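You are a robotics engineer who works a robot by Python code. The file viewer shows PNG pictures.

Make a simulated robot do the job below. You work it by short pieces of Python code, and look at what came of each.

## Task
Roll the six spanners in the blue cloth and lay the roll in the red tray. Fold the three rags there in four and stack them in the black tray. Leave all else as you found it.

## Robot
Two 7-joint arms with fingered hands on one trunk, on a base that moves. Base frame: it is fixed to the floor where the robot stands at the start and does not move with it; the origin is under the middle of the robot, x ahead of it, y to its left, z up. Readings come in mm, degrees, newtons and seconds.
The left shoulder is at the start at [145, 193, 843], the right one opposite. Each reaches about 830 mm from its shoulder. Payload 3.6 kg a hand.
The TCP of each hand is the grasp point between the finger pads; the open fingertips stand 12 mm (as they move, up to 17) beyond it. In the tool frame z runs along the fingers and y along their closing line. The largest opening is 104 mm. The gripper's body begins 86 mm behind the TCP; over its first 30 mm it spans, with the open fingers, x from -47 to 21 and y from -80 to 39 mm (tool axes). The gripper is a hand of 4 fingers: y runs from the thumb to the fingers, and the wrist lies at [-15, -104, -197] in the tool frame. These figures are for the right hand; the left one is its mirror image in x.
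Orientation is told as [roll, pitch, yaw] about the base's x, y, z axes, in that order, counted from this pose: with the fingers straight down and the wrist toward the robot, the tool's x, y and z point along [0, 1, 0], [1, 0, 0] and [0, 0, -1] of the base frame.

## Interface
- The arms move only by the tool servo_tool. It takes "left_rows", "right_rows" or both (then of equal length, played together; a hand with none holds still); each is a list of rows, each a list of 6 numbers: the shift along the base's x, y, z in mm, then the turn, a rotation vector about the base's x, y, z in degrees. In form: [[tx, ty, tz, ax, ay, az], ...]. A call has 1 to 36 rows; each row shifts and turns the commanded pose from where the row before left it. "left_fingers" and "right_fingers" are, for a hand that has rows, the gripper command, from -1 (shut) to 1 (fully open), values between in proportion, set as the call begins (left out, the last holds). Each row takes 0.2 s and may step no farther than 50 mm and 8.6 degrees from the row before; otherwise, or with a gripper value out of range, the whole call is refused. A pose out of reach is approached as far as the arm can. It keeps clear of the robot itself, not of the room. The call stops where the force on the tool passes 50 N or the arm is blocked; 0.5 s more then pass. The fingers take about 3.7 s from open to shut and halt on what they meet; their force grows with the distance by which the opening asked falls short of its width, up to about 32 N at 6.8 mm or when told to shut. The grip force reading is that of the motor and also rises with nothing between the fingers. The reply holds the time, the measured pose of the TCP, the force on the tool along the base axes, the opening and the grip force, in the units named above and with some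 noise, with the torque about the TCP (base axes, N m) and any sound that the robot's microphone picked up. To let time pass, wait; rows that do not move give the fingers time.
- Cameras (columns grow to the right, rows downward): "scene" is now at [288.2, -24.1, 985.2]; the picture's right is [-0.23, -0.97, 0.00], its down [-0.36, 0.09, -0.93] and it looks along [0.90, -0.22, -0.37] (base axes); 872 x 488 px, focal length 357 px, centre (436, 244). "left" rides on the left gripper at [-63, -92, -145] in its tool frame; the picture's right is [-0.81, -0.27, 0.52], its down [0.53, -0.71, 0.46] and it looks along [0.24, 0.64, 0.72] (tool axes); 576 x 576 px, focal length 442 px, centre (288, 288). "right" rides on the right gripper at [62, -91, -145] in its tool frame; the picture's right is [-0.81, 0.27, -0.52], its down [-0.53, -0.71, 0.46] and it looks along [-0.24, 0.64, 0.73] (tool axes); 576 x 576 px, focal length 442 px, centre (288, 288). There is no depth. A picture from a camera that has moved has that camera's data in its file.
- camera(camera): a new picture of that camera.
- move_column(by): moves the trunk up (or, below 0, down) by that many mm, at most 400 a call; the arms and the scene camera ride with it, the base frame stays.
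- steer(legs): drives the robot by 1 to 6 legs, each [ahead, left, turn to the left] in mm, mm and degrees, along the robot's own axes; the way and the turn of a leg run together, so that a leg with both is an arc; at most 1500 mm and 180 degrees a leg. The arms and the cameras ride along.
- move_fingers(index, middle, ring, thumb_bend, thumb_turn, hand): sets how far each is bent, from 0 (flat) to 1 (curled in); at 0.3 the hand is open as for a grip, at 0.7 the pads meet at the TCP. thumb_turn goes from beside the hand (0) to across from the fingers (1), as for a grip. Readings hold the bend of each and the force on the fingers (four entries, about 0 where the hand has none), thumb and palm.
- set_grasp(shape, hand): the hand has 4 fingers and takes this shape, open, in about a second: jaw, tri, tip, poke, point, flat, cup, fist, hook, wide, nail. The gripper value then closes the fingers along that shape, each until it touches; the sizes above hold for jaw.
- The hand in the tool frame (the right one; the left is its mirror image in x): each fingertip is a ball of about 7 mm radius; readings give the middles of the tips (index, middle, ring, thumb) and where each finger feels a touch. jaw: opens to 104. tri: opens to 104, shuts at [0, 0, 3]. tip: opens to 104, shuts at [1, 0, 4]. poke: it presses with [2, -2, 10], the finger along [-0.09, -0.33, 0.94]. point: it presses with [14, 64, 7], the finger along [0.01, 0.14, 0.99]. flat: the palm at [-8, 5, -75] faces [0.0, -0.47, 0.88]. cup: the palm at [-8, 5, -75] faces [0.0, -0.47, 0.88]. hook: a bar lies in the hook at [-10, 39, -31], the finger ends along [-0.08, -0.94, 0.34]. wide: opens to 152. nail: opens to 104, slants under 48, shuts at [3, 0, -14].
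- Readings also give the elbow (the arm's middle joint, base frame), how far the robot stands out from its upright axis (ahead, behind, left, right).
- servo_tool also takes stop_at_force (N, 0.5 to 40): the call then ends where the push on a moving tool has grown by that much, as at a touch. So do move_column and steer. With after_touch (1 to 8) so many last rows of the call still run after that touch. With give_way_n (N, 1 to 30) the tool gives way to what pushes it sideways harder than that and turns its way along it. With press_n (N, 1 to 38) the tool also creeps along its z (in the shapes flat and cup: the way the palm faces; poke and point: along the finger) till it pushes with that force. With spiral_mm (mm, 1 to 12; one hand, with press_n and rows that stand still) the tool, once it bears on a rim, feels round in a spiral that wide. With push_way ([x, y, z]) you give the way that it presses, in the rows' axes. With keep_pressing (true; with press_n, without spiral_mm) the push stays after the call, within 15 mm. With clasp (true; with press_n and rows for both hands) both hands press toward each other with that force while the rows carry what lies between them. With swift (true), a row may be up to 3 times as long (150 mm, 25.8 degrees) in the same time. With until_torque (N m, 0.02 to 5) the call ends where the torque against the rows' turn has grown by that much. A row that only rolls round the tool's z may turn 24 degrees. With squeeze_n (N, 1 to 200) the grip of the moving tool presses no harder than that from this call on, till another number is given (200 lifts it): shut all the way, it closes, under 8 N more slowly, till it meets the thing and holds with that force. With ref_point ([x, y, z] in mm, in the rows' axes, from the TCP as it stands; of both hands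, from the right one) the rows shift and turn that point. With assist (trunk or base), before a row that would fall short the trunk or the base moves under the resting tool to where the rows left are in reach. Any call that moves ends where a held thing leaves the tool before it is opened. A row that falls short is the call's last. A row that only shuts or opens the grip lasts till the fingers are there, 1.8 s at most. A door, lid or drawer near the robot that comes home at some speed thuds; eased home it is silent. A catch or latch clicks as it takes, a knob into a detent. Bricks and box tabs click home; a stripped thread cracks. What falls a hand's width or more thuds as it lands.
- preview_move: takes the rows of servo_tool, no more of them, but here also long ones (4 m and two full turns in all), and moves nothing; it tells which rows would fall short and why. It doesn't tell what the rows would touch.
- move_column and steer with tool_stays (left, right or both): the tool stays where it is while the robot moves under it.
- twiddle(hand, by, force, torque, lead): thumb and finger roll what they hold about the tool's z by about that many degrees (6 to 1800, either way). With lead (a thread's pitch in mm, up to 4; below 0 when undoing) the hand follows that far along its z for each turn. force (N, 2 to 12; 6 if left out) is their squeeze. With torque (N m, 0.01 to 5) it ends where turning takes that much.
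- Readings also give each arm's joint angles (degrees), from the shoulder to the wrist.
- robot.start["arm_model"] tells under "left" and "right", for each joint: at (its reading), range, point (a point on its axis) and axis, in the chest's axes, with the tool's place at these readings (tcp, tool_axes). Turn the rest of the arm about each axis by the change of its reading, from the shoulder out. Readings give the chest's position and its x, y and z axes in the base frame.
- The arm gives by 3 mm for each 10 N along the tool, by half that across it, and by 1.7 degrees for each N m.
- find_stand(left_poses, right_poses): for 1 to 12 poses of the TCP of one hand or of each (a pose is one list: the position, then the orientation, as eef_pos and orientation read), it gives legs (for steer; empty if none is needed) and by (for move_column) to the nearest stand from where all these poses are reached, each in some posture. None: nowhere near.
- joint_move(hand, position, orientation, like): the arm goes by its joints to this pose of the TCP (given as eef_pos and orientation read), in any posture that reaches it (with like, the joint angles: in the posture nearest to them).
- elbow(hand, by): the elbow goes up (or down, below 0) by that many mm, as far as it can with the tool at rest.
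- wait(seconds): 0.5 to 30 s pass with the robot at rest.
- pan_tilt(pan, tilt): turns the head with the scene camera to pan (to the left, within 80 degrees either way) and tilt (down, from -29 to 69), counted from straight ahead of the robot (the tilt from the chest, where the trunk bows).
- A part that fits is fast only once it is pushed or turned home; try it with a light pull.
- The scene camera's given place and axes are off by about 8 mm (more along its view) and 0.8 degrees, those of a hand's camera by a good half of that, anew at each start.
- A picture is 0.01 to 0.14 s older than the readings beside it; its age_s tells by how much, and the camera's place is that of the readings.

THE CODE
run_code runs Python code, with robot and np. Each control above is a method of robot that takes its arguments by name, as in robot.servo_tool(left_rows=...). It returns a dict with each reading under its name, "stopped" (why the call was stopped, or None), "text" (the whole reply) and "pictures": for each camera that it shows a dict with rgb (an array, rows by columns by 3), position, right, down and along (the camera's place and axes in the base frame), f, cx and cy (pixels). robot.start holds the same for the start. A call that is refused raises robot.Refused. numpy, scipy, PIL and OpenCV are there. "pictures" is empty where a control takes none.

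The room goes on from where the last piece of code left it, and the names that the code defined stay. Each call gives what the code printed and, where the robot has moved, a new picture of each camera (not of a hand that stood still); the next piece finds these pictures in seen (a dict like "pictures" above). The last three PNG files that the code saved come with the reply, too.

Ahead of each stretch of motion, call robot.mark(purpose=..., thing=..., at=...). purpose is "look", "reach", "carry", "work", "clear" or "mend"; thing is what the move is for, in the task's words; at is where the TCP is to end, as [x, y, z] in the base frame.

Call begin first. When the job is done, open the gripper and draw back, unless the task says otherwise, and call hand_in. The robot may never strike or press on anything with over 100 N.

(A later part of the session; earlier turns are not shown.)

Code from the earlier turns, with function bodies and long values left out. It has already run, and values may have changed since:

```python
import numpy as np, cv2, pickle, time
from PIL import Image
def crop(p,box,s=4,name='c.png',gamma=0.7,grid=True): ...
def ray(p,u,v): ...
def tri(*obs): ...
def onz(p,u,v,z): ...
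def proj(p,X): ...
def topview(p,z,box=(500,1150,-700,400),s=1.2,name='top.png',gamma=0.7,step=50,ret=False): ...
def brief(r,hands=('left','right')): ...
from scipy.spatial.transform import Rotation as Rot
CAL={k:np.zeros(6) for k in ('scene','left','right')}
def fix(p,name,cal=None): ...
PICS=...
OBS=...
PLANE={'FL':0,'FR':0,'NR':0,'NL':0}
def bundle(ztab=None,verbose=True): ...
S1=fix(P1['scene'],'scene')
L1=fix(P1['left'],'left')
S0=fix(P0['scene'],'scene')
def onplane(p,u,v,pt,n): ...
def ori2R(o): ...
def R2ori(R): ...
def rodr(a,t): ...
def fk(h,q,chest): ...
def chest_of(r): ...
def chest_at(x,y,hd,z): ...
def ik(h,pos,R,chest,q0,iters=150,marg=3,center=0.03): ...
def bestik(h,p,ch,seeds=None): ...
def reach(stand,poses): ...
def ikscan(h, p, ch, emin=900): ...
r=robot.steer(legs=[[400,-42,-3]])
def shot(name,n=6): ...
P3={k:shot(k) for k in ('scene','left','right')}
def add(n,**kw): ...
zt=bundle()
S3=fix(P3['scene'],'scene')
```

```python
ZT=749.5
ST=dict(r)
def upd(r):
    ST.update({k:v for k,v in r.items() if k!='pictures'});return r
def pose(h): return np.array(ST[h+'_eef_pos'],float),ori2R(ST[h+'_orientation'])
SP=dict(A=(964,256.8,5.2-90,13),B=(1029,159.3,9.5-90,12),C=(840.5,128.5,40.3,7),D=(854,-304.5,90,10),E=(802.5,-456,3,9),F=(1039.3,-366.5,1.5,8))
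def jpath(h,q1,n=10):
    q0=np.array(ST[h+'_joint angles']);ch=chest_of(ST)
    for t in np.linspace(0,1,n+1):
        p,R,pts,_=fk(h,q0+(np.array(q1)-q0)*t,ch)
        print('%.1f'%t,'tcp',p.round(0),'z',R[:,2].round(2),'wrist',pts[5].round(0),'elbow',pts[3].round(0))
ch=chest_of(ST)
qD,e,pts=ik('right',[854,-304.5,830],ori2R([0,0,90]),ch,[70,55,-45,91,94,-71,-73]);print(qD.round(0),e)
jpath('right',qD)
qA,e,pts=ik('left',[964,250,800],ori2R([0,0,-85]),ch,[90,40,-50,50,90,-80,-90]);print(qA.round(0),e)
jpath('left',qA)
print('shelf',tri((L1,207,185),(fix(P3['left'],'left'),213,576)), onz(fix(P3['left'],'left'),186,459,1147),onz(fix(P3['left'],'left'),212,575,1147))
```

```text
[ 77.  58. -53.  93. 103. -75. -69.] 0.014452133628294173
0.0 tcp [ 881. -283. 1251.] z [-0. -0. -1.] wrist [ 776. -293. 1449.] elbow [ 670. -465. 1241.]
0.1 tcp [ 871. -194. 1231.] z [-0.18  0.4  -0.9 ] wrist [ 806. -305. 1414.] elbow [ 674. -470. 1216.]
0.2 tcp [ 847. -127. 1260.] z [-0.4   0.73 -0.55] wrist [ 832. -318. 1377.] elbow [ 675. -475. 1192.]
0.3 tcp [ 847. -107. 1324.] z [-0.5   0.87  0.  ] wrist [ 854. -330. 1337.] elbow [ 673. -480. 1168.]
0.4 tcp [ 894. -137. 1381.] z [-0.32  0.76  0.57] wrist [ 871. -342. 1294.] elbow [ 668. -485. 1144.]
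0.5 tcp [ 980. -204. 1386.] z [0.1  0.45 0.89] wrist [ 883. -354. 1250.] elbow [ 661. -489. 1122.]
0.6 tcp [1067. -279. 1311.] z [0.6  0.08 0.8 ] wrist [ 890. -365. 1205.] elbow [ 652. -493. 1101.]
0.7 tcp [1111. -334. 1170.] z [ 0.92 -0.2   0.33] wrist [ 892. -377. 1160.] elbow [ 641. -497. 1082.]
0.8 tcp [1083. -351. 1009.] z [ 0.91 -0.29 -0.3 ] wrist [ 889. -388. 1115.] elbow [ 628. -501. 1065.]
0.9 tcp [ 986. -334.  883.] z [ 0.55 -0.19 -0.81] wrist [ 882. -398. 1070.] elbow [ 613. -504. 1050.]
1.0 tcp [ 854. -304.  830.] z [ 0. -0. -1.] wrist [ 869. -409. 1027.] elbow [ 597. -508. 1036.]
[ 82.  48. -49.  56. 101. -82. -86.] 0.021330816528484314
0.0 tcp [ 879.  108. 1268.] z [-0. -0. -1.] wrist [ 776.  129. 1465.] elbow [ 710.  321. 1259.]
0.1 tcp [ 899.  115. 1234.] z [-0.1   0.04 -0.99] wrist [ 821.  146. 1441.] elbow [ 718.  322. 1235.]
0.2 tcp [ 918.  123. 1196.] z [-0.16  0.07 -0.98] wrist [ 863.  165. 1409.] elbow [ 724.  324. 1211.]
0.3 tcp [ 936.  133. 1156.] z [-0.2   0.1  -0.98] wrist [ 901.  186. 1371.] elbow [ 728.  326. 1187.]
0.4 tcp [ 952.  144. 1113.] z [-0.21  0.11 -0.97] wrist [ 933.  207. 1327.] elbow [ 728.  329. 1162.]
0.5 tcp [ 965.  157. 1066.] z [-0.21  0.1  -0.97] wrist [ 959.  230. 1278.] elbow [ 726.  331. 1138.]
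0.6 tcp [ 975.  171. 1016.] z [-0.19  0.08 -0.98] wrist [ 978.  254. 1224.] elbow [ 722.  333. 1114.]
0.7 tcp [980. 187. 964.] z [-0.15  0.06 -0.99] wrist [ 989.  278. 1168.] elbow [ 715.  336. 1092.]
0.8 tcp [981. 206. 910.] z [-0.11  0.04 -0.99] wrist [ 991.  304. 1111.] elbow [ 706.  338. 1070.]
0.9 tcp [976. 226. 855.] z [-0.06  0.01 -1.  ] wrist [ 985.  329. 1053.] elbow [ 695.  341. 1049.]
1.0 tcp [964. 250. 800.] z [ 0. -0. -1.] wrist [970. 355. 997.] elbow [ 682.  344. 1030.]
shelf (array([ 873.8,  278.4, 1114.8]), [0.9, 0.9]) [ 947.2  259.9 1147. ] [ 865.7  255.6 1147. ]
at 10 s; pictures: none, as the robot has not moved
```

```python
from scipy.interpolate import PchipInterpolator
from scipy.spatial.transform import RotationSpline,Slerp
def densify(h,wps,vmax,wmax,start=None):
    p0,R0=start if start is not None else pose(h)
    Ps=[p0];Rs=[R0]
    for w in wps:
        Ps.append(np.array(w[:3],float));Rs.append(ori2R(w[3:6]) if len(w)>=6 else Rs[-1])
    Ps=np.array(Ps);rots=Rot.from_matrix(np.array(Rs))
    seg=[max(np.linalg.norm(Ps[i+1]-Ps[i])/vmax,np.degrees((rots[i+1]*rots[i].inv()).magnitude())/wmax,0.05) for i in range(len(Ps)-1)]
    return Ps,rots,np.array(seg)
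def plan(paths,vmax=40,wmax=7.5,start=None,ease=True,nmin=1):
    D={h:densify(h,w,vmax,wmax,(start or {}).get(h)) for h,w in paths.items()}
    if len({len(d[2]) for d in D.values()})==1:
        seg=np.max([d[2] for d in D.values()],0);D={h:(d[0],d[1],seg) for h,d in D.items()}
    n=max(nmin,int(np.ceil(max(d[2].sum() for d in D.values()))))
    while True:
        out={};ok=True;traj={}
        w=np.ones(n)
        if ease and n>=4: w[0]=w[-1]=0.5
        s=np.r_[0,np.cumsum(w)]/w.sum()
        for h,(Ps,rots,seg) in D.items():
            T=np.r_[0,np.cumsum(seg)];t=np.clip(s*T[-1],0,T[-1])
            P=PchipInterpolator(T,Ps)(t) if len(Ps)>2 else Ps[0]+np.outer(s,Ps[1]-Ps[0])
            Rr=Slerp(T,rots)(t)
            dp=np.diff(P,axis=0);dr=np.degrees((Rr[1:]*Rr[:-1].inv()).as_rotvec())
            if np.linalg.norm(dp,axis=1).max()>min(49,vmax*1.2) or np.linalg.norm(dr,axis=1).max()>min(8.5,wmax*1.15): ok=False
            out[h+'_rows']=np.c_[dp,dr].round(3).tolist();traj[h]=(P,Rr)
        if ok: break
        n+=1
    global TRAJ;TRAJ=traj
    return out
def sim(h,every=2,q=None):
    q=np.array(ST[h+'_joint angles'] if q is None else q);ch=chest_of(ST);P,Rr=TRAJ[h]
    for i in range(1,len(P)):
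        q,e,pts=ik(h,P[i],Rr[i].as_matrix(),ch,q,iters=15,marg=1,center=0.01)
        if i%every==0 or i==len(P)-1: print(i,'tcp',P[i].round(0),'e%.0f'%e,q.round(0),'wr',pts[5].round(0),'el',pts[3].round(0))
    return q
def prev(rows):
    t=robot.preview_move(**rows)['text'];print('preview:',len(next(iter(rows.values()))),'rows:',t);return t
def run(rows,show=True,**kw):
    n=len(next(iter(rows.values())));hs=[k[:-5] for k in rows]
    for i in range(0,n,36):
        r=upd(robot.servo_tool(**{k:v[i:i+36] for k,v in rows.items()},**kw))
        if r['stopped']: break
    if show: brief(r,hs)
    extra=[l for l in r['text'].split('\n') if l.split(':')[0] not in robot.start and l.strip()]
    if extra: print('  >>',extra)
    return r
# bracket strut in its plane
bn=np.array([-62,875,0.]);bn/=np.linalg.norm(bn)
print('strut',[onplane(S0,u,v,[1127,324,0],bn) for u,v in ((131,65),(100,33),(66,1))])
rows=plan({'left':[[880,100,1000,0,0,-25],[900,130,850,0,0,-55],[950,235,795,0,0,-82],[964,256.8,780,0,0,-84.8]],
           'right':[[850,-340,1120,0,-15,0],[830,-400,1000,0,-35,3],[825,-430,950,0,-42,3],[820,-450,920,0,-45,3]]})
prev(rows);sim('left');q=sim('right')
```

```text
strut [array([1123.4,  323.7, 1046.3]), array([1046. ,  318.3, 1084.9]), array([ 978.6,  313.5, 1113. ])]
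preview: 16 rows: every row is in reach
left fingertips at the last pose, as now bent (base frame): [[963.0, 199.0, 777.0], [980.0, 199.0, 776.0], [997.0, 200.0, 780.0], [958.0, 316.0, 778.0]]
right fingertips at the last pose, as now bent (base frame): [[863.0, -442.0, 959.0], [865.0, -459.0, 959.0], [863.0, -476.0, 962.0], [780.0, -452.0, 877.0]]
2 tcp [ 878.  104. 1205.] e0 [ 138.   51.  -62.  111.   86. -104.   53.] wr [ 778.  133. 1403.] el [ 693.  352. 1233.]
4 tcp [ 879.  101. 1124.] e0 [129.  59. -66. 121.  82. -92.  50.] wr [ 782.  142. 1321.] el [ 675.  378. 1193.]
6 tcp [ 879.  100. 1044.] e0 [119.  64. -70. 127.  75. -79.  45.] wr [ 788.  152. 1241.] el [ 656.  396. 1158.]
8 tcp [882. 102. 963.] e0 [107.  68. -74. 127.  70. -65.  33.] wr [ 801.  170. 1160.] el [ 637.  407. 1128.]
10 tcp [892. 118. 881.] e0 [ 98.  69. -78. 117.  76. -49.   5.] wr [ 832.  204. 1078.] el [ 628.  409. 1104.]
12 tcp [910. 150. 832.] e0 [ 92.  66. -77. 101.  96. -47. -33.] wr [ 874.  249. 1029.] el [ 635.  401. 1086.]
14 tcp [941. 217. 804.] e0 [ 89.  59. -71.  76. 113. -63. -72.] wr [ 932.  322. 1001.] el [ 656.  382. 1066.]
16 tcp [964. 257. 780.] e0 [ 89.  50. -67.  52. 114. -75. -92.] wr [969. 362. 977.] el [ 689.  347. 1048.]
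2 tcp [ 874. -292. 1229.] e0 [ 140.   53.  -62.  107.  -98.  105. -130.] wr [ 758. -302. 1420.] el [ 640. -492. 1236.]
4 tcp [ 865. -308. 1191.] e0 [ 136.   63.  -64.  118. -100.   96. -129.] wr [ 734. -320. 1372.] el [ 603. -522. 1211.]
6 tcp [ 855. -328. 1147.] e0 [ 129.   74.  -64.  129. -105.   86. -129.] wr [ 711. -342. 1317.] el [ 556. -546. 1182.]
8 tcp [ 845. -352. 1094.] e0 [ 119.   88.  -66.  139. -115.   67. -128.] wr [ 681. -369. 1245.] el [ 481. -561. 1162.]
10 tcp [ 834. -386. 1027.] e2 [ 108.  104.  -81.  143. -145.   38. -117.] wr [ 648. -411. 1147.] el [ 398. -555. 1165.]
12 tcp [ 828. -408.  985.] e0 [ 142.  113. -124.  141. -163.   28. -119.] wr [ 628. -434. 1081.] el [ 359. -540. 1097.]
14 tcp [ 826. -423.  961.] e0 [ 155.  122. -139.  137. -162.   21. -131.] wr [ 619. -449. 1042.] el [ 338. -516. 1044.]
16 tcp [ 820. -450.  920.] e0 [ 159.  130. -146.  128. -160.    8. -143.] wr [ 608. -476.  986.] el [ 320. -491. 1010.]
at 10 s; pictures: scene
```

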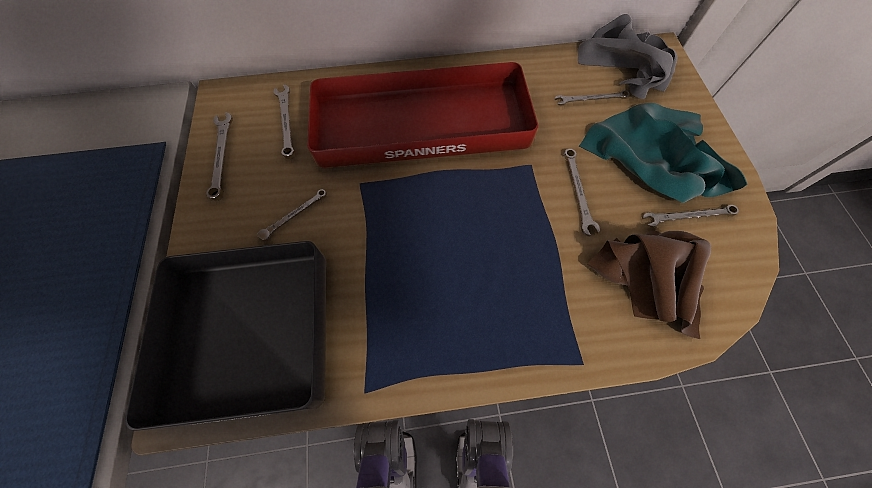

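```python
rows=plan({'left':[[855,90,1020,0,0,-20],[850,95,835,0,0,-45],[875,170,790,0,0,-70],[964,256.8,778,0,0,-84.8]],
           'right':[[870,-330,1160,0,-8,0],[860,-380,1060,0,-16,2],[855,-410,1000,0,-21,3],[850,-440,950,0,-25,3]]})
prev(rows);sim('left');q=sim('right')
qm=q+[0,0,0,0,180,0,180];qm[5]*=-1
qE,e,pts=ik('right',[802.5,-456,830],ori2R([0,0,3]),ch,qm);print(qE.round(0),e)
sv=ST['right_joint angles'];ST['right_joint angles']=q;jpath('right',qE);ST['right_joint angles']=sv
```

```text
preview: 18 rows: every row is in reach
left fingertips at the last pose, as now bent (base frame): [[963.0, 199.0, 775.0], [980.0, 199.0, 774.0], [997.0, 200.0, 778.0], [958.0, 316.0, 776.0]]
right fingertips at the last pose, as now bent (base frame): [[903.0, -431.0, 972.0], [905.0, -448.0, 972.0], [905.0, -465.0, 975.0], [797.0, -443.0, 924.0]]
2 tcp [ 871.  101. 1208.] e0 [ 139.   51.  -62.  112.   87. -105.   55.] wr [ 769.  129. 1405.] el [ 693.  351. 1236.]
4 tcp [ 862.   94. 1127.] e0 [131.  58. -66. 125.  83. -94.  55.] wr [ 764.  131. 1324.] el [ 675.  377. 1199.]
6 tcp [ 856.   90. 1045.] e0 [121.  64. -71. 133.  75. -83.  54.] wr [ 762.  137. 1243.] el [ 657.  395. 1163.]
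8 tcp [853.  90. 958.] e0 [108.  69. -76. 135.  64. -68.  45.] wr [ 767.  152. 1155.] el [ 635.  408. 1129.]
10 tcp [850.  93. 869.] e0 [ 96.  70. -82. 129.  57. -52.  31.] wr [ 778.  170. 1067.] el [ 622.  411. 1101.]
12 tcp [852. 104. 819.] e0 [ 92.  69. -85. 120.  67. -40.   7.] wr [ 799.  195. 1017.] el [ 619.  411. 1089.]
14 tcp [870. 158. 793.] e0 [ 90.  70. -84. 105.  99. -41. -41.] wr [842. 260. 990.] el [ 615.  412. 1087.]
16 tcp [910. 212. 782.] e0 [ 87.  64. -77.  83. 115. -56. -72.] wr [902. 318. 979.] el [ 638.  395. 1069.]
18 tcp [964. 257. 778.] e0 [ 90.  50. -71.  52. 116. -74. -92.] wr [969. 362. 975.] el [ 691.  347. 1052.]
2 tcp [ 879. -292. 1233.] e0 [ 141.   52.  -62.  104.  -97.  105. -132.] wr [ 767. -303. 1427.] el [ 644. -487. 1240.]
4 tcp [ 875. -307. 1204.] e0 [ 139.   59.  -65.  111.  -98.   99. -132.] wr [ 755. -320. 1393.] el [ 618. -510. 1223.]
6 tcp [ 871. -324. 1171.] e0 [ 135.   66.  -66.  118. -100.   92. -133.] wr [ 743. -339. 1354.] el [ 589. -531. 1201.]
8 tcp [ 867. -344. 1132.] e0 [ 128.   75.  -66.  125. -104.   82. -134.] wr [ 729. -361. 1307.] el [ 550. -548. 1178.]
10 tcp [ 862. -367. 1085.] e0 [ 119.   85.  -68.  131. -110.   69. -135.] wr [ 714. -386. 1251.] el [ 500. -560. 1161.]
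12 tcp [ 859. -388. 1044.] e0 [ 112.   93.  -71.  133. -118.   55. -135.] wr [ 701. -409. 1201.] el [ 459. -562. 1158.]
14 tcp [ 856. -406. 1008.] e0 [ 105.   98.  -75.  134. -127.   42. -132.] wr [ 690. -429. 1156.] el [ 432. -561. 1161.]
16 tcp [ 852. -425.  974.] e0 [ 101.  101.  -81.  132. -140.   31. -125.] wr [ 680. -449. 1114.] el [ 417. -559. 1165.]
18 tcp [ 850. -440.  950.] e0 [ 102.  102.  -89.  130. -152.   25. -118.] wr [ 673. -464. 1085.] el [ 410. -558. 1161.]
[ 73.  95. -71. 120.  53. -33.  40.] 0.010919656372664625
0.0 tcp [ 850. -440.  950.] z [ 0.42  0.02 -0.91] wrist [ 673. -464. 1085.] elbow [ 410. -558. 1161.]
0.1 tcp [ 842. -391.  950.] z [ 0.34  0.48 -0.81] wrist [ 676. -466. 1080.] elbow [ 415. -559. 1163.]
0.2 tcp [ 846. -359.  973.] z [ 0.37  0.79 -0.49] wrist [ 680. -467. 1075.] elbow [ 420. -559. 1164.]
0.3 tcp [ 861. -352. 1002.] z [ 0.52  0.85 -0.09] wrist [ 683. -469. 1070.] elbow [ 424. -560. 1164.]
0.4 tcp [ 882. -371. 1022.] z [0.73 0.65 0.22] wrist [ 686. -470. 1065.] elbow [ 429. -560. 1164.]
0.5 tcp [ 899. -407. 1023.] z [0.91 0.26 0.32] wrist [ 688. -471. 1059.] elbow [ 434. -561. 1164.]
0.6 tcp [ 907. -448. 1000.] z [ 0.97 -0.16  0.16] wrist [ 691. -472. 1053.] elbow [ 438. -561. 1163.]
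0.7 tcp [ 898. -479.  958.] z [ 0.87 -0.46 -0.18] wrist [ 693. -473. 1047.] elbow [ 442. -562. 1162.]
0.8 tcp [ 875. -492.  908.] z [ 0.62 -0.53 -0.58] wrist [ 695. -474. 1041.] elbow [ 447. -562. 1160.]
0.9 tcp [ 841. -484.  862.] z [ 0.29 -0.35 -0.89] wrist [ 697. -475. 1034.] elbow [ 450. -562. 1158.]
1.0 tcp [ 803. -456.  830.] z [ 0. -0. -1.] wrist [ 699. -476. 1027.] elbow [ 454. -562. 1155.]
at 10 s; pictures: scene
```

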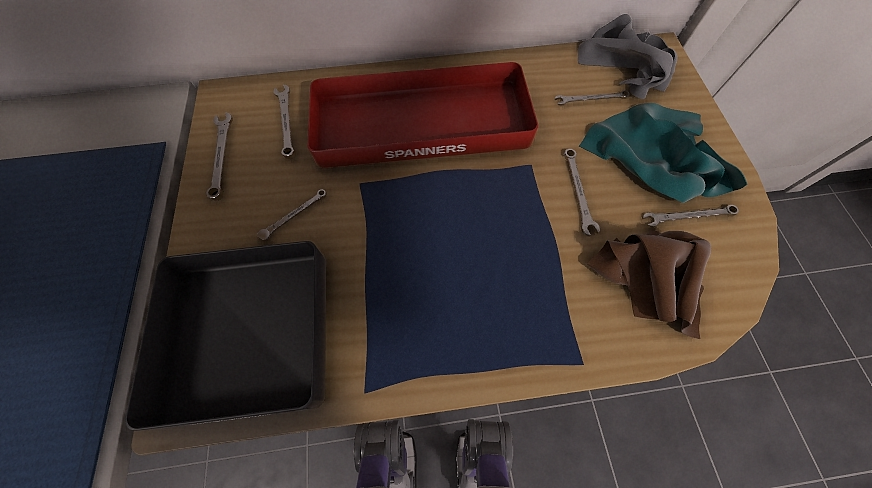

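```python
def g(w): return float(np.clip(2*w/104-1,-1,1))
robot.mark(purpose='reach',thing='the largest spanner',at=[964,257,778])
upd(robot.set_grasp(shape='nail',hand='left'));upd(robot.set_grasp(shape='nail',hand='right'))
r=run(rows,left_fingers=g(24),right_fingers=g(20))
for h in ('left','right'): print(h,r[h+'_fingertips'],r[h+'_bend'],r[h+'_elbow'])
print(r['chest position'])
```

```text
stopped: None clock 15.6
  left pos [963.4, 257.1, 778.3] ori [-0.3, -0.4, -84.9] F [-0.1, 0.3, -0.2] w 23.9 gf 0.1 ff [0.0, 0.0, 0.0, 0.0, 0.1, 0.0] q [93.2, 50.6, -76.8, 51.1, 120.8, -72.7, -93.6]
  right pos [849.7, -439.7, 950.3] ori [-0.2, -25.1, 2.9] F [0.4, 0.0, -0.3] w 19.3 gf 0.0 ff [0.0, 0.1, 0.0, 0.0, 0.0, 0.0] q [104.7, 102.2, -91.4, 129.9, -151.2, 25.3, -118.5]
  >> ["left joints allow a turn about the tool's z of: [20.0, -50.0]", "right joints allow a turn about the tool's z of: [330.0, -10.0]"]
left [[-3.1, 19.0, -14.0], [9.3, -3.4, -47.1], [24.6, -6.5, -54.8], [-1.5, -19.6, -14.7]] [0.71, 0.93, 0.95, 0.5, 1.0] [693.0, 348.0, 1058.0]
right [[2.9, 17.0, -13.2], [-9.3, -4.6, -46.0], [-24.8, -6.6, -54.8], [1.7, -18.6, -15.7]] [0.72, 0.93, 0.95, 0.5, 1.0] [409.0, -558.0, 1159.0]
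[454.2, -55.5, 1159.9]
at 16 s; pictures: scene, right, left
```

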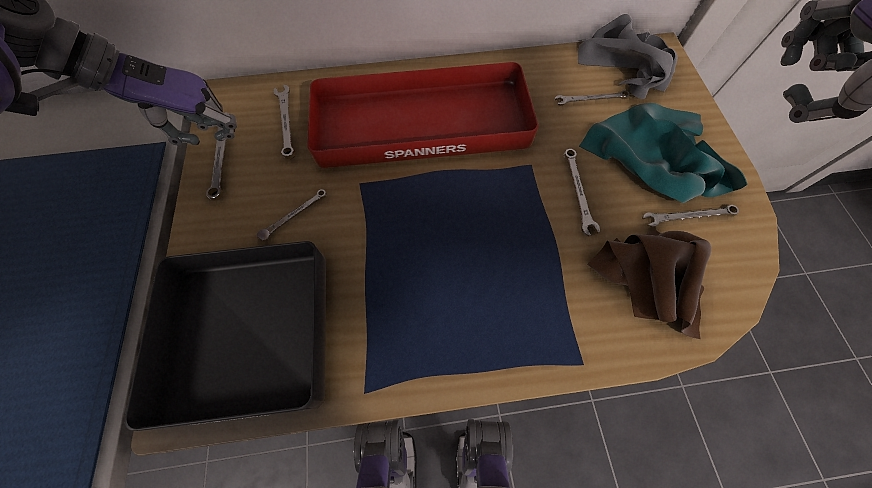

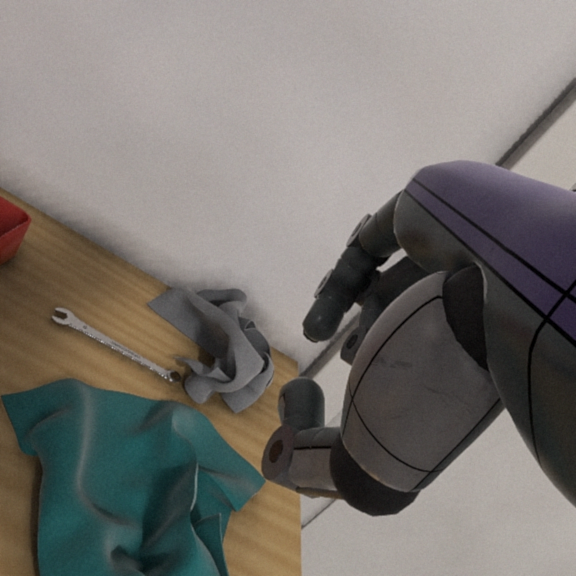

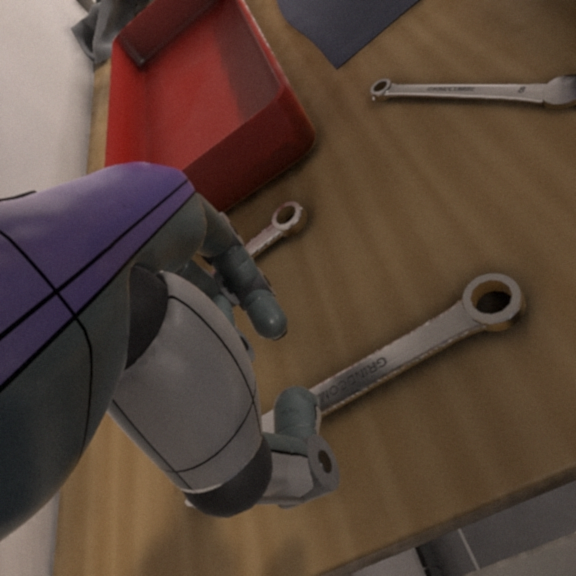

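```python
def tips(h):
    p,R=pose(h);return p+np.array(ST[h+'_fingertips'])@R.T
def overlay(p,pts,box=None,s=2,name='a.png',rad=None,gamma=0.7):
    box=box or (0,0,p['rgb'].shape[1],p['rgb'].shape[0])
    crop(p,box,s,name,gamma);im=np.array(Image.open(name))
    for i,X in enumerate(pts):
        u,v=proj(p,X);c=(int((u-box[0]+.5)*s),int((v-box[1]+.5)*s))
        cv2.circle(im,c,2,(0,255,0),-1)
        if rad and rad[i]: cv2.circle(im,c,int(rad[i]*p['f']/((np.array(X)-p['position'])@p['along'])*s),(0,255,0),1)
    Image.fromarray(im).save(name)
L4raw=shot('left');L4=fix(L4raw,'left')
T=tips('left')
overlay(L4,[T[0],T[3],[964,256.8,754],[884.6,250.2,758.3],[954.9,146.5,757.6],[874.2,86.9,754.3],[889.9,30.2,750.2]],box=(200,30,576,480),s=3,rad=[7,7,0,0,0,0,0])
print(T[[0,3]])
```

```text
[[962.06558052 238.0040909  792.44834196]
 [960.23120959 276.59770305 792.87046132]]
at 16 s; pictures: a.png
```

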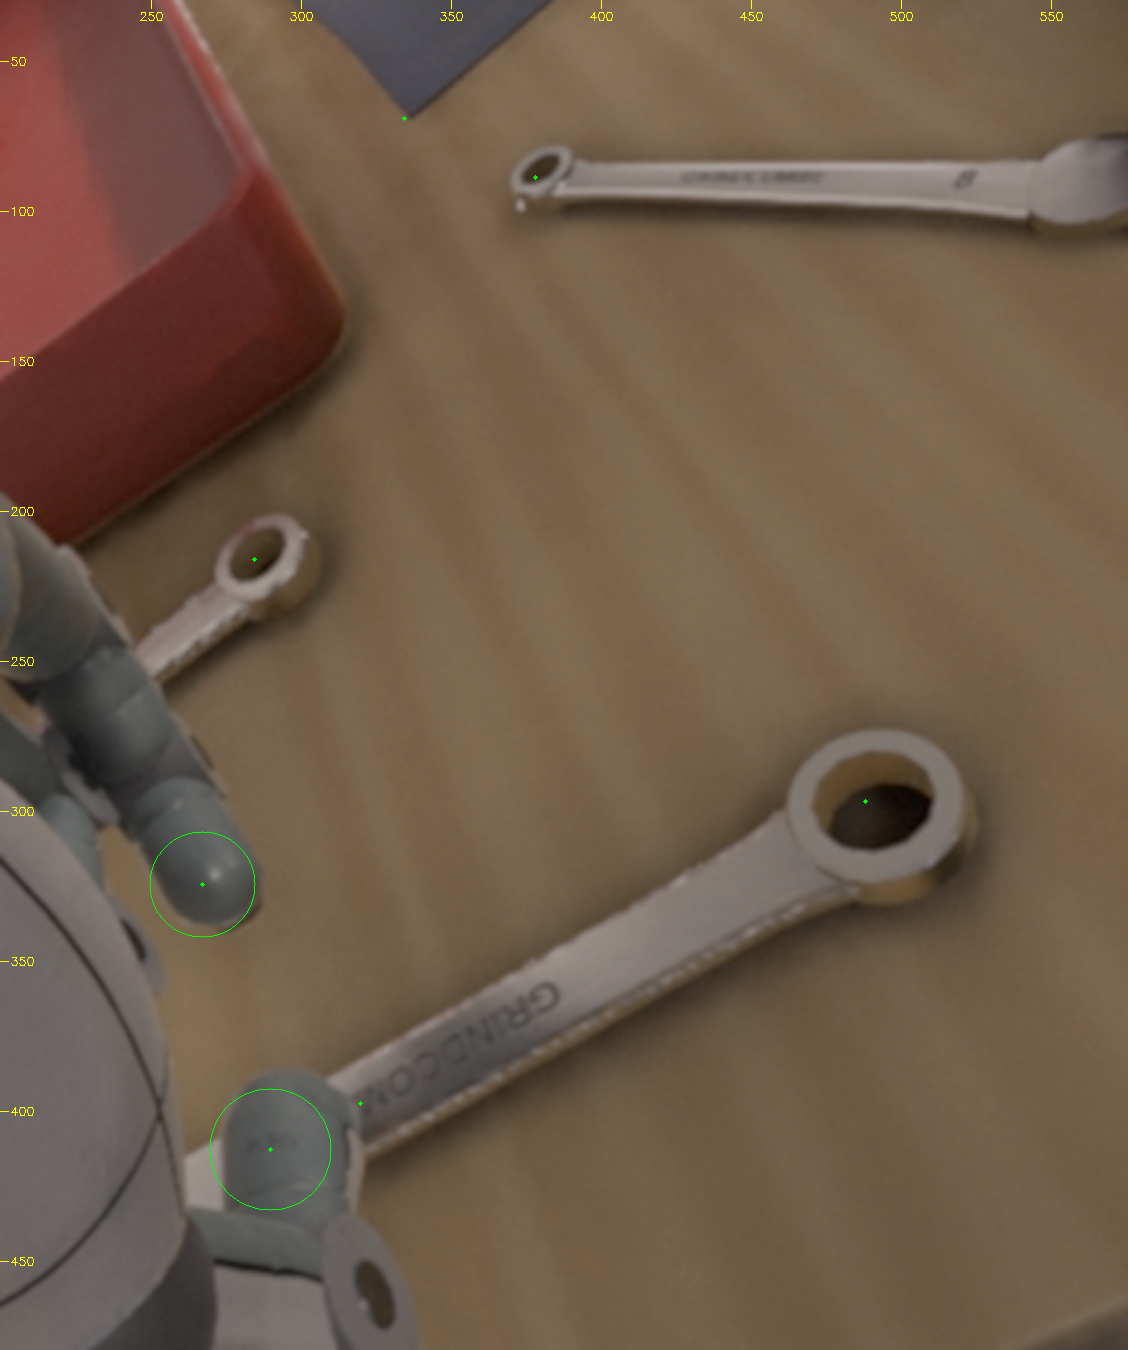

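```python
PICS.update(L4=(L4raw,'left'))
add('rA',L4=(491.5,296.8));add('rB',L4=(286.5,214.5));add('rC',L4=(380.2,85.5));add('FL',L4=(336.2,68.8))
zt=bundle(verbose=False);print(zt,CAL)
S3=fix(P3['scene'],'scene');L4=fix(L4raw,'left')
print('shank A',onz(L4,200+505/3-.5,30+1030/3-.5,754),onz(L4,200+700/3-.5,30+908/3-.5,754))
Z6=[0,0,0,0,0,0]
def tcp_for(h,xy,yaw,ztip):
    R=ori2R([0,0,yaw]);t=np.array(ST[h+'_fingertips']);m=(t[0]+t[3])/2
    p=np.array([xy[0],xy[1],ztip+7.0])-R@m
    return list(p)+[0,0,yaw]
def nailpick(h,key,lift=3,sq=6):
    x,y,yaw,w=SP[key]
    tgt=tcp_for(h,(x,y),yaw,ZT+4)
    mid=list(tgt);mid[2]+=12
    wp=[mid,tgt] if pose(h)[0][2]>mid[2]+5 else [tgt]
    r=run(plan({h:wp},vmax=14))
    if r['stopped']: return r
    r=run({h+'_rows':[Z6]*4},press_n=3);print(r[h+'_fingertips'][0],r[h+'_fingertips'][3])
    r=run({h+'_rows':[Z6]*4},press_n=3,squeeze_n=sq,**{h+'_fingers':-1});print(r[h+'_fingertips'][0],r[h+'_fingertips'][3])
    r=run({h+'_rows':[[0,0,8,0,0,0]]*lift});print(r[h+'_fingertips'][0],r[h+'_fingertips'][3])
    return r
robot.mark(purpose='reach',thing='the largest spanner',at=[964,257,743])
r=nailpick('left','A')
```

```text
750.3562934123321 {'scene': array([11.72320278, -3.94303407, 20.57261525, -0.06244457, -0.29662083,
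        0.51180239]), 'left': array([-3.4782169 , -0.28988718,  5.71034379,  0.32833472, -0.11269211,
       -0.05311254]), 'right': array([-3.93155759,  0.08656625,  2.48149865, -0.15391116, -0.15033963,
        0.32327428])}
shank A [941.2 256.5 754. ] [910.2 252.2 754. ]
stopped: None clock 16.7
  left pos [966.3, 256.3, 746.7] ori [0.0, 0.3, -84.9] F [0.2, 0.5, 0.0] w 23.9 gf 0.1 ff [0.0, 0.0, 0.1, 0.0, 0.0, 0.1] q [90.6, 46.6, -76.0, 44.6, 120.2, -71.8, -97.7]
  >> ["left joints allow a turn about the tool's z of: [10.0, -50.0]"]
stopped: None clock 17.8
  left pos [966.8, 256.6, 743.2] ori [0.0, 0.3, -84.9] F [-0.9, 0.3, 4.3] w 24.4 gf 0.1 ff [1.8, 0.0, 0.0, 0.0, 2.2, 0.0] q [90.4, 45.8, -75.8, 43.2, 120.2, -71.9, -98.5]
  >> ['left_mean force: [-0.25, 0.23, 1.21]', 'left_touch: [[-5.5, 14.4, -6.9], -, -, [-0.8, -19.0, -7.7]]', 'right_mean force: [0.4, -0.15, -0.41]', "left joints allow a turn about the tool's z of: [10.0, -50.0]"]
[-3.1, 19.0, -14.0] [-1.5, -19.6, -14.7]
stopped: None clock 19.6
  left pos [966.3, 256.3, 743.7] ori [0.0, 0.3, -84.9] F [-0.1, 0.3, 3.5] w 8.4 gf 4.2 ff [6.1, 0.0, 0.0, 0.0, 4.6, 0.0] q [90.3, 46.1, -75.7, 43.7, 120.0, -71.9, -98.2]
  >> ['left_mean force: [0.03, -0.36, 3.23]', 'left_touch: [[-4.3, 7.4, -10.3], -, -, [-1.2, -7.4, -12.5]]', 'right_mean force: [0.4, -0.16, -0.46]', "left joints allow a turn about the tool's z of: [10.0, -50.0]"]
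[-2.9, 9.7, -14.2] [-3.2, -12.9, -14.9]
stopped: None clock 20.7
  left pos [966.3, 257.2, 766.6] ori [0.0, 0.4, -84.9] F [-0.1, 0.2, -0.3] w 6.3 gf 6.0 ff [5.0, 0.0, 0.0, 0.1, 5.0, 0.0] q [91.8, 48.9, -75.2, 48.8, 119.0, -72.6, -94.6]
  >> ['left_touch: [[-2.5, 4.8, -10.9], -, -, [-1.8, -9.5, -7.4]]', "left joints allow a turn about the tool's z of: [20.0, -50.0]"]
[-4.2, 8.8, -14.0] [-1.7, -14.2, -14.4]
at 21 s; pictures: scene, left
```

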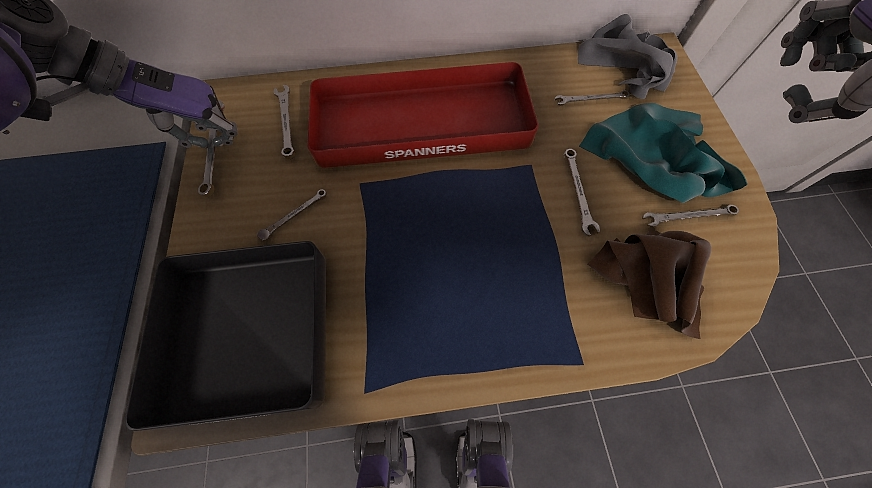

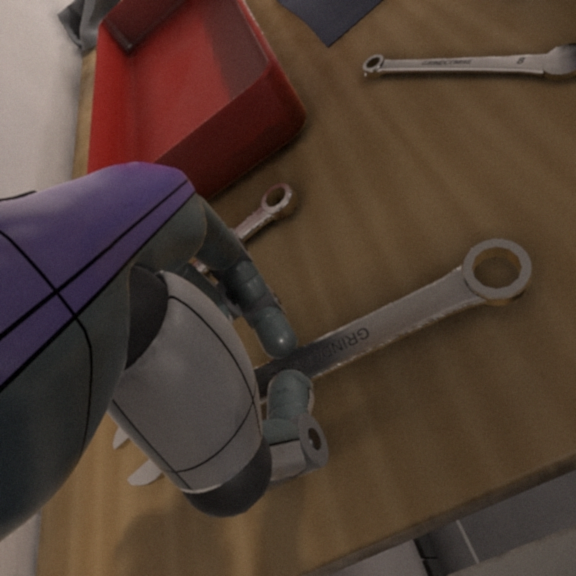

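```python
ZT=750.3
Sc=fix(shot('scene',3),'scene');Lc=fix(shot('left',3),'left')
print('ring',tri((Sc,205.3,188.6),(Lc,497,267)))
topview(Lc,779,box=(860,1070,200,320),s=5,name='a.png',step=10);
rows=plan({'left':[[915,222,798,0,0,-78],[860,120,818,0,0,-55],[790,-30,812,0,0,-20],[745,-110,778,0,0,0],[741,-116,756,0,0,2]]},vmax=35)
prev(rows);sim('left')
```

```text
ring (array([882.5, 255.1, 769.2]), [0.4, 0.4])
preview: 14 rows: every row is in reach
left fingertips at the last pose, as now bent (base frame): [[750.0, -120.0, 770.0], [738.0, -108.0, 813.0], [735.0, -92.0, 820.0], [727.0, -119.0, 771.0]]
2 tcp [924. 231. 793.] e0 [ 88.  62. -72.  76. 115. -63. -76.] wr [920. 336. 991.] el [ 646.  389. 1066.]
4 tcp [886. 176. 812.] e0 [ 86.  70. -74. 101. 102. -47. -45.] wr [ 858.  278. 1009.] el [ 613.  412. 1082.]
6 tcp [854. 108. 818.] e0 [ 85.  69. -77. 119.  69. -42.   2.] wr [ 802.  200. 1015.] el [ 614.  411. 1078.]
8 tcp [824.  41. 816.] e0 [ 79.  59. -74. 131.  38. -59.  43.] wr [ 749.  116. 1014.] el [ 638.  383. 1037.]
10 tcp [793. -24. 812.] e0 [ 74.  42. -76. 136.  20. -85.  66.] wr [ 701.   28. 1010.] el [673. 314. 977.]
12 tcp [756. -91. 794.] e0 [  70.   22.  -82.  130.    7. -106.   82.] wr [654. -64. 991.] el [682. 215. 923.]
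14 tcp [ 741. -116.  756.] e0 [  64.   15.  -85.  121.   -2. -109.   88.] wr [ 636. -105.  953.] el [660. 178. 896.]
at 21 s; pictures: scene, a.png
```

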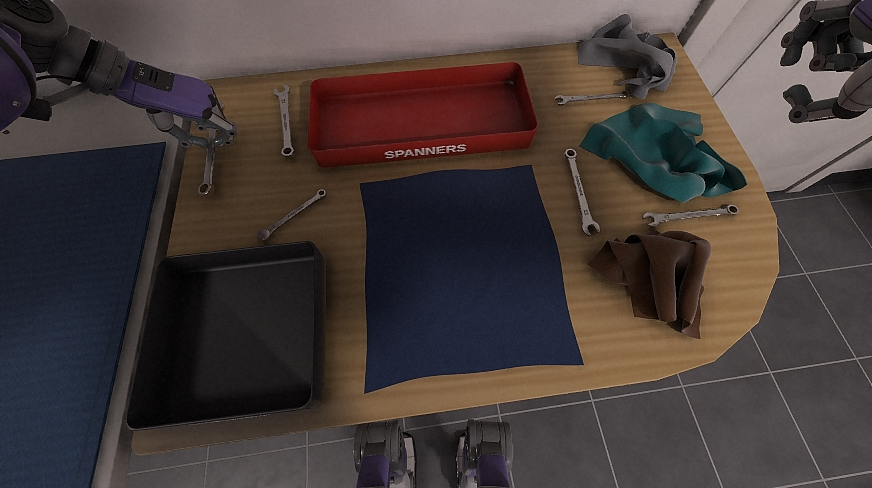

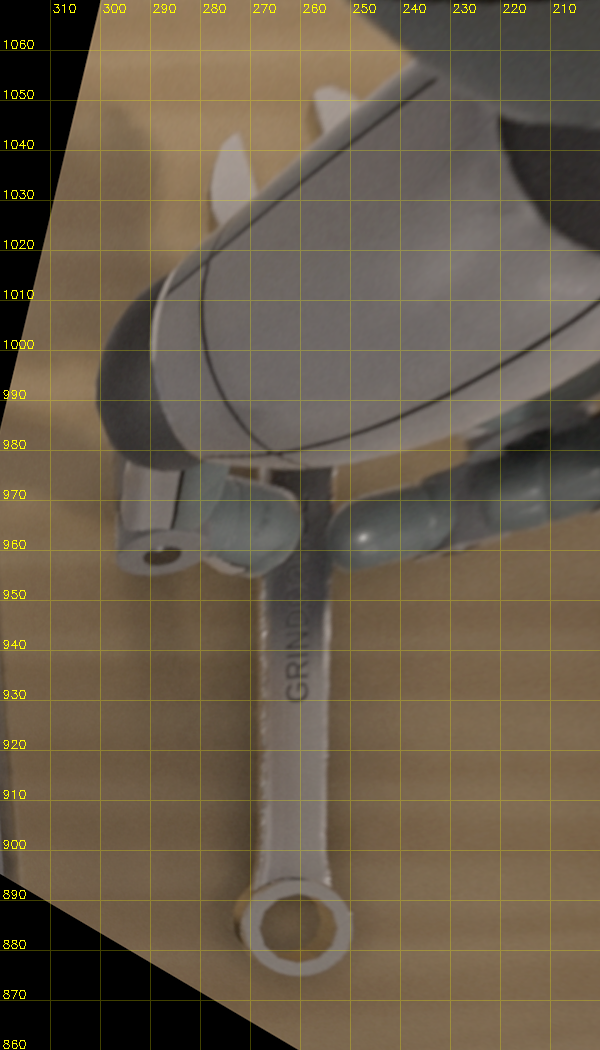

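```python
robot.mark(purpose='carry',thing='the largest spanner',at=[743,-110,747])
rows=plan({'left':[[915,222,800,0,0,-78],[860,120,822,0,0,-55],[790,-30,815,0,0,-18],[748,-104,782,0,0,5],[743,-110,764,0,0,8]]},vmax=32,wmax=6.5)
t=prev(rows)
if 'every row' in t: r=run(rows);print(r['left_elbow'],r['left_fingertips'])
```

```text
preview: 16 rows: every row is in reach
left fingertips at the last pose, as now bent (base frame): [[753.0, -113.0, 778.0], [740.0, -102.0, 821.0], [734.0, -87.0, 828.0], [729.0, -115.0, 779.0]]
stopped: None clock 24.4
  left pos [743.1, -110.9, 763.7] ori [0.1, -0.1, 8.1] F [0.1, 0.3, -0.7] w 5.5 gf 5.8 ff [5.4, 0.0, 0.0, 0.1, 5.6, 0.0] q [69.2, 13.6, -88.2, 120.8, 3.6, -114.1, 98.2]
  >> ['left_touch: [[-3.1, 3.9, -11.8], -, -, [1.2, -7.7, -7.3]]', "left joints allow a turn about the tool's z of: [110.0, 0.0]"]
[682.0, 170.0, 911.0] [[-3.6, 9.9, -13.2], [9.3, -2.9, -58.8], [24.9, -4.1, -65.3], [-2.5, -13.1, -14.5]]
at 24 s; pictures: scene, left
```

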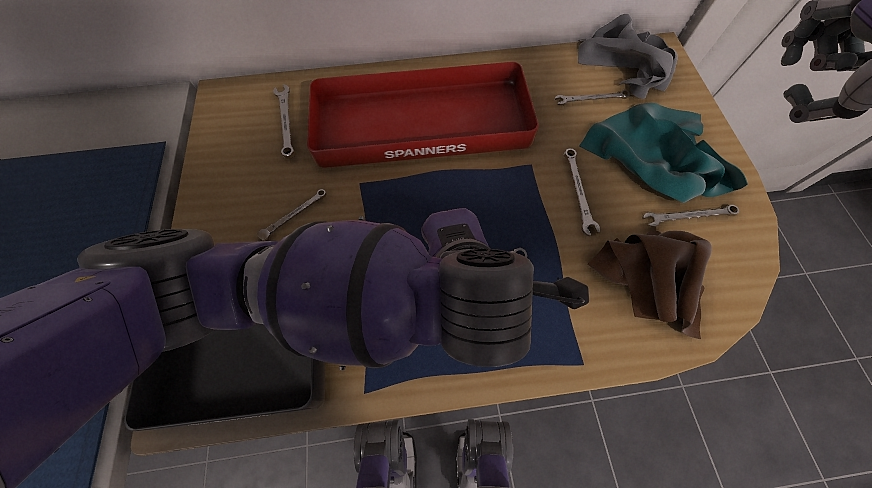

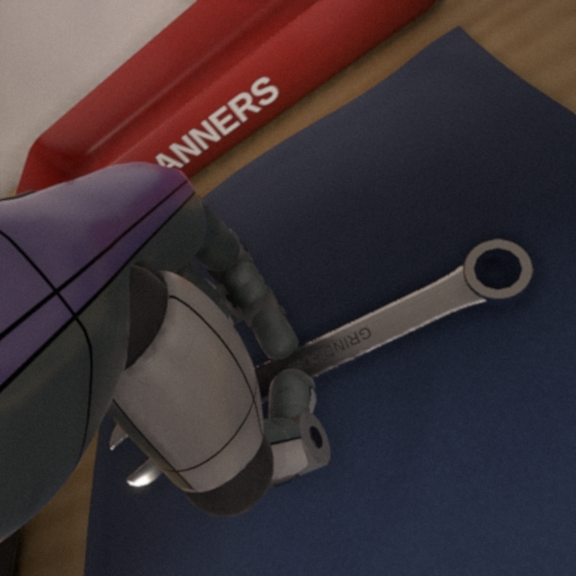

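```python
def setdown(h,z,w,f=2.5):
    p,R=pose(h);d=z-p[2];n=max(1,int(np.ceil(abs(d)/5)))
    r=run({h+'_rows':[[0,0,d/n,0,0,0]]*n},stop_at_force=f)
    robot.mark(purpose='clear',thing='the spanner on the cloth',at=[float(p[0]),float(p[1]),float(z+30)])
    r=run({h+'_rows':[Z6]},**{h+'_fingers':g(w)})
    return r
r=setdown('left',746.5,22)
robot.mark(purpose='reach',thing='the second spanner',at=[1031,159,775])
p,_=pose('left')
hb=tcp_for('left',SP['B'][:2],SP['B'][2],ZT+32)
rows=plan({'left':[[p[0],p[1],775,0,0,7],[800,-30,812,0,0,-18],[890,120,815,0,0,-62],[975,170,790,0,0,-78],hb]},vmax=40)
t=prev(rows);sim('left',3)
```

```text
stopped: None clock 25.7
  left pos [743.4, -110.5, 747.2] ori [0.1, -0.1, 8.2] F [0.1, 0.1, 0.9] w 6.1 gf 6.3 ff [8.3, 0.1, 0.1, 0.0, 5.6, 0.0] q [68.0, 14.1, -89.2, 118.7, 2.2, -111.4, 98.6]
  >> ['left_touch: [[-2.3, 5.4, -10.4], -, -, [0.5, -7.0, -7.9]]', "left joints allow a turn about the tool's z of: [110.0, -10.0]"]
stopped: None clock 27.2
  left pos [743.3, -110.6, 747.1] ori [0.1, -0.1, 8.2] F [-0.1, 0.3, 0.2] w 22.9 gf 0.0 ff [0.0, 0.0, 0.1, 0.0, 0.0, 0.1] q [68.0, 14.1, -89.2, 118.7, 2.1, -111.4, 98.6]
  >> ['left_mean force: [-0.15, 0.34, 0.28]', 'right_mean force: [0.34, -0.03, -0.38]', "left joints allow a turn about the tool's z of: [110.0, -10.0]"]
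preview: 14 rows: every row is in reach
left fingertips at the last pose, as now bent (base frame): [[1032.0, 140.0, 788.0], [1039.0, 165.0, 822.0], [1054.0, 171.0, 830.0], [1026.0, 178.0, 789.0]]
3 tcp [772. -71. 805.] e0 [  82.   28.  -89.  132.   16. -101.   90.] wr [ 670.  -42. 1002.] el [718. 242. 974.]
6 tcp [827.  18. 814.] e0 [ 90.  55. -88. 131.  32. -62.  57.] wr [ 746.   86. 1011.] el [ 672.  364. 1049.]
9 tcp [874. 102. 815.] e0 [ 99.  66. -91. 114.  77. -38.  -5.] wr [ 828.  197. 1012.] el [ 639.  401. 1094.]
12 tcp [970. 170. 791.] e0 [ 95.  51. -79.  70. 114. -59. -70.] wr [962. 275. 989.] el [ 693.  351. 1063.]
14 tcp [1031.  160.  775.] e0 [ 96.  32. -73.  35. 114. -70. -87.] wr [1029.  265.  972.] el [ 749.  263. 1047.]
at 27 s; pictures: scene, left
```

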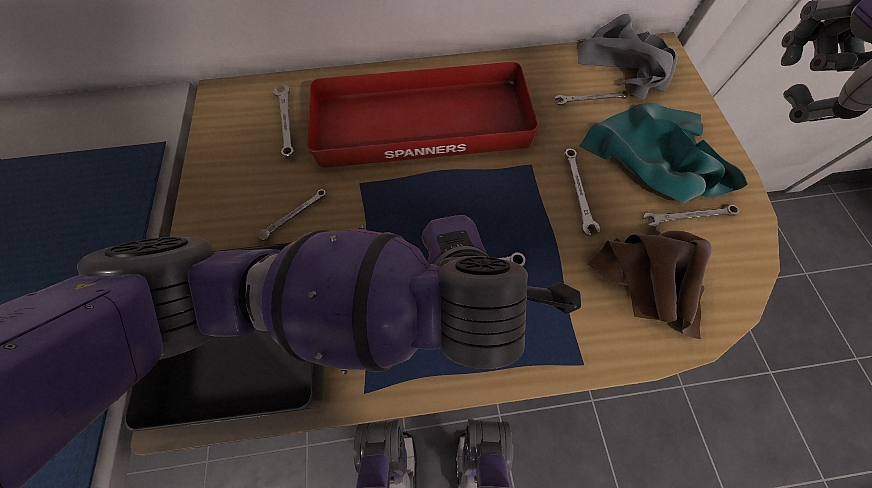

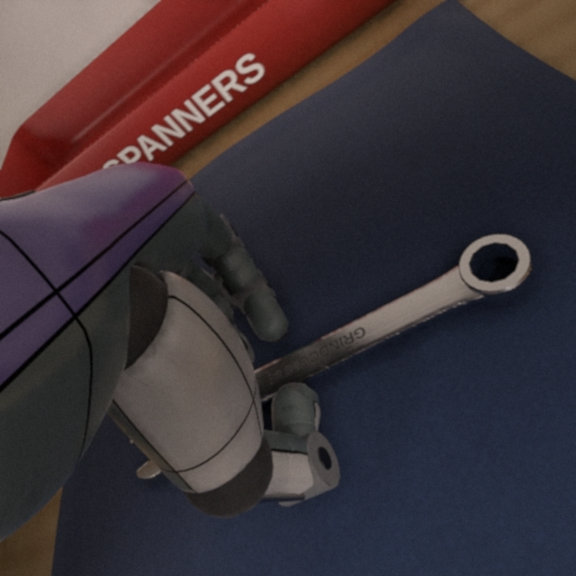

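```python
print('red rim near-left',tri((S3,312.5,151),(S1,391.5,164),(S0,273.5,222)),'far-right',tri((S3,518,62.5),(S1,521.5,130),(S0,441,188.8)))
print('black rim',tri((S3,312,241.5),(S1,392.5,204.5),(S0,265,254.7)))
topview(S3,800,box=(520,1150,-300,320),s=2,name='a.png',step=20);
crop(seen['left'],(150,150,400,520),3,'b.png')
```

```text
red rim near-left (array([920.6,  93.1, 795.1]), [1.6, 0.8, 0.9]) far-right (array([1084.2, -237.4,  791.8]), [0.7, 1.1, 0.5])
black rim (array([772.1,  79.2, 796.4]), [0.5, 0.8, 0.4])
at 27 s; pictures: a.png, b.png
```

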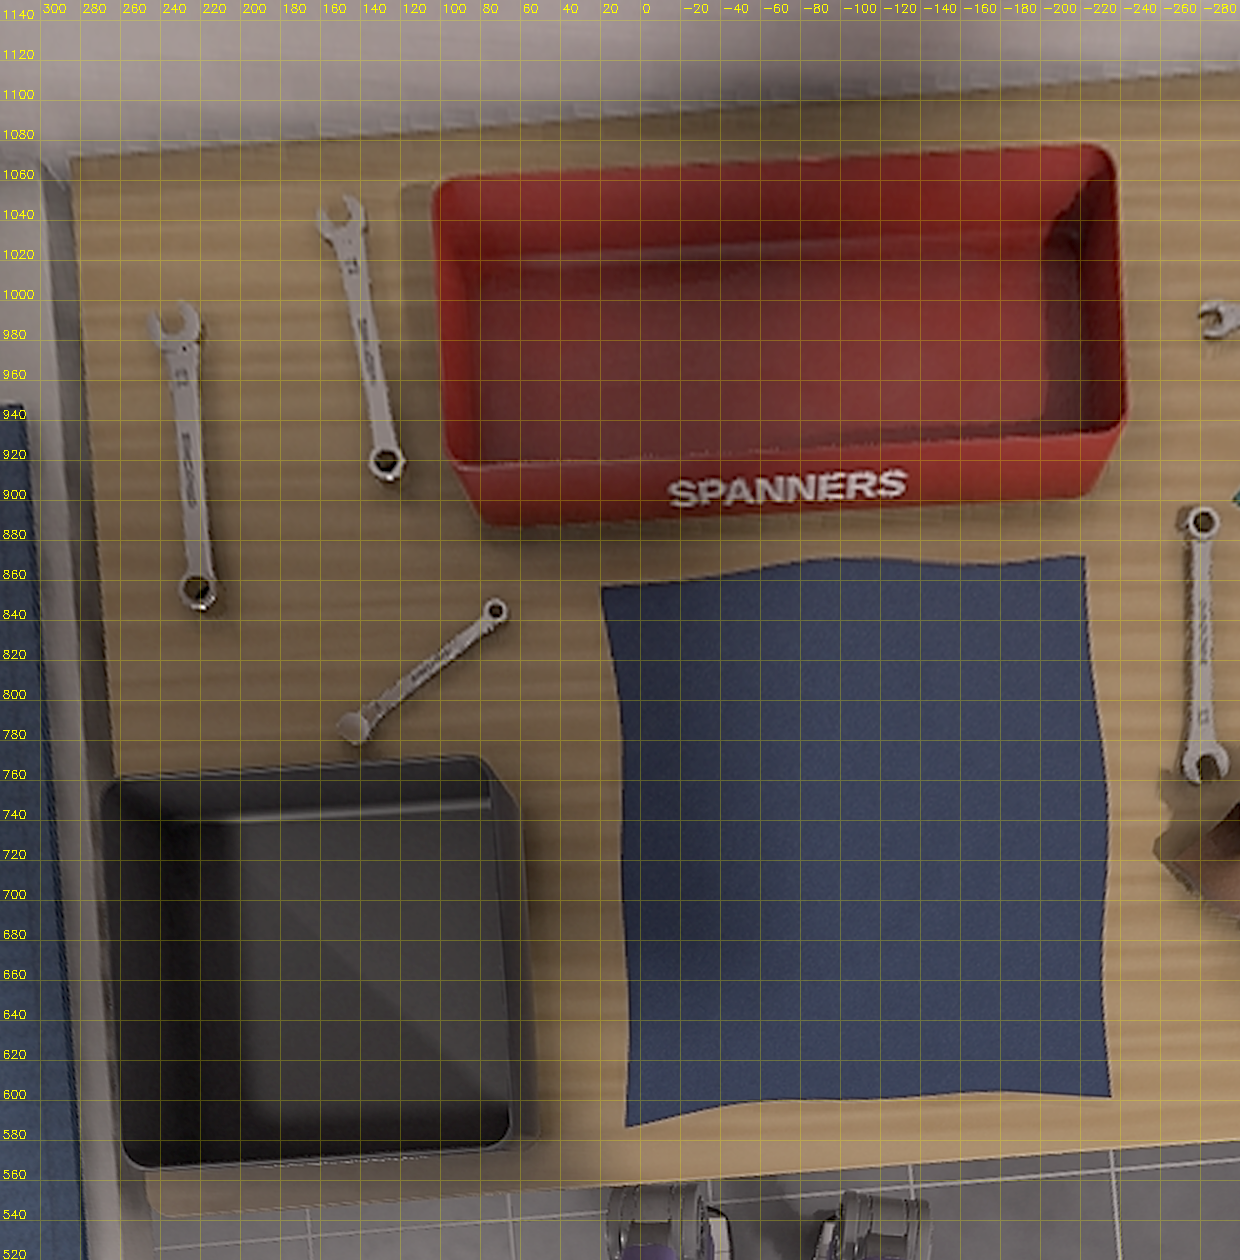

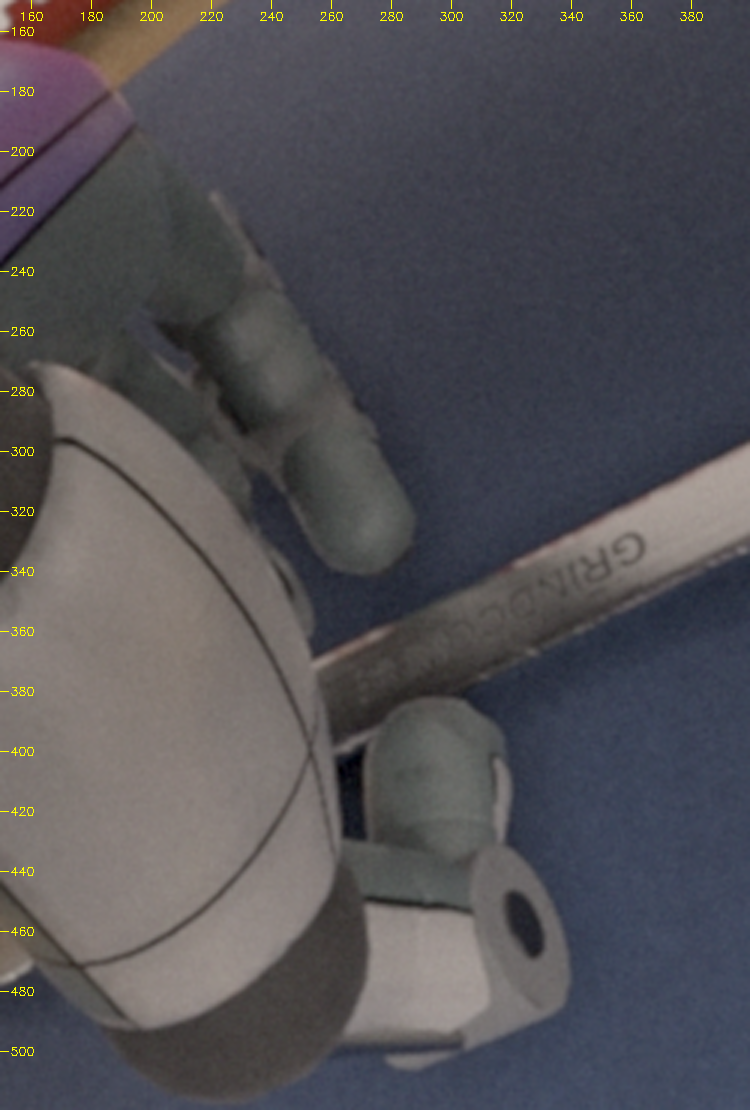

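```python
Lc=fix(seen['left'],'left');p,R=pose('left')
for nm,uv in (('pip disc',(229,230)),('dip disc',(266,281)),('tip',(268,322))):
    for xo in (-3,-11,-16):
        X=onplane(Lc,*uv,p+R@[xo,0,0],R[:,0]);print(nm,xo,(R.T@(X-p)).round(0))
Sc=fix(seen['scene'],'scene');p,R=pose('right')
pts=[p+R@np.array([8,y,z]) for y in (20,40,60) for z in (-15,-40,-65,-90)]
overlay(Sc,pts,box=(750,0,872,140),s=8,name='a.png')
```

```text
pip disc -3 [ -3.  65. -27.]
pip disc -11 [-11.  43. -44.]
pip disc -16 [-16.  29. -54.]
dip disc -3 [-3. 48. -5.]
dip disc -11 [-11.  28. -25.]
dip disc -16 [-16.  16. -37.]
tip -3 [ -3.  17. -17.]
tip -11 [-11.   2. -35.]
tip -16 [-16.  -8. -47.]
at 27 s; pictures: a.png
```

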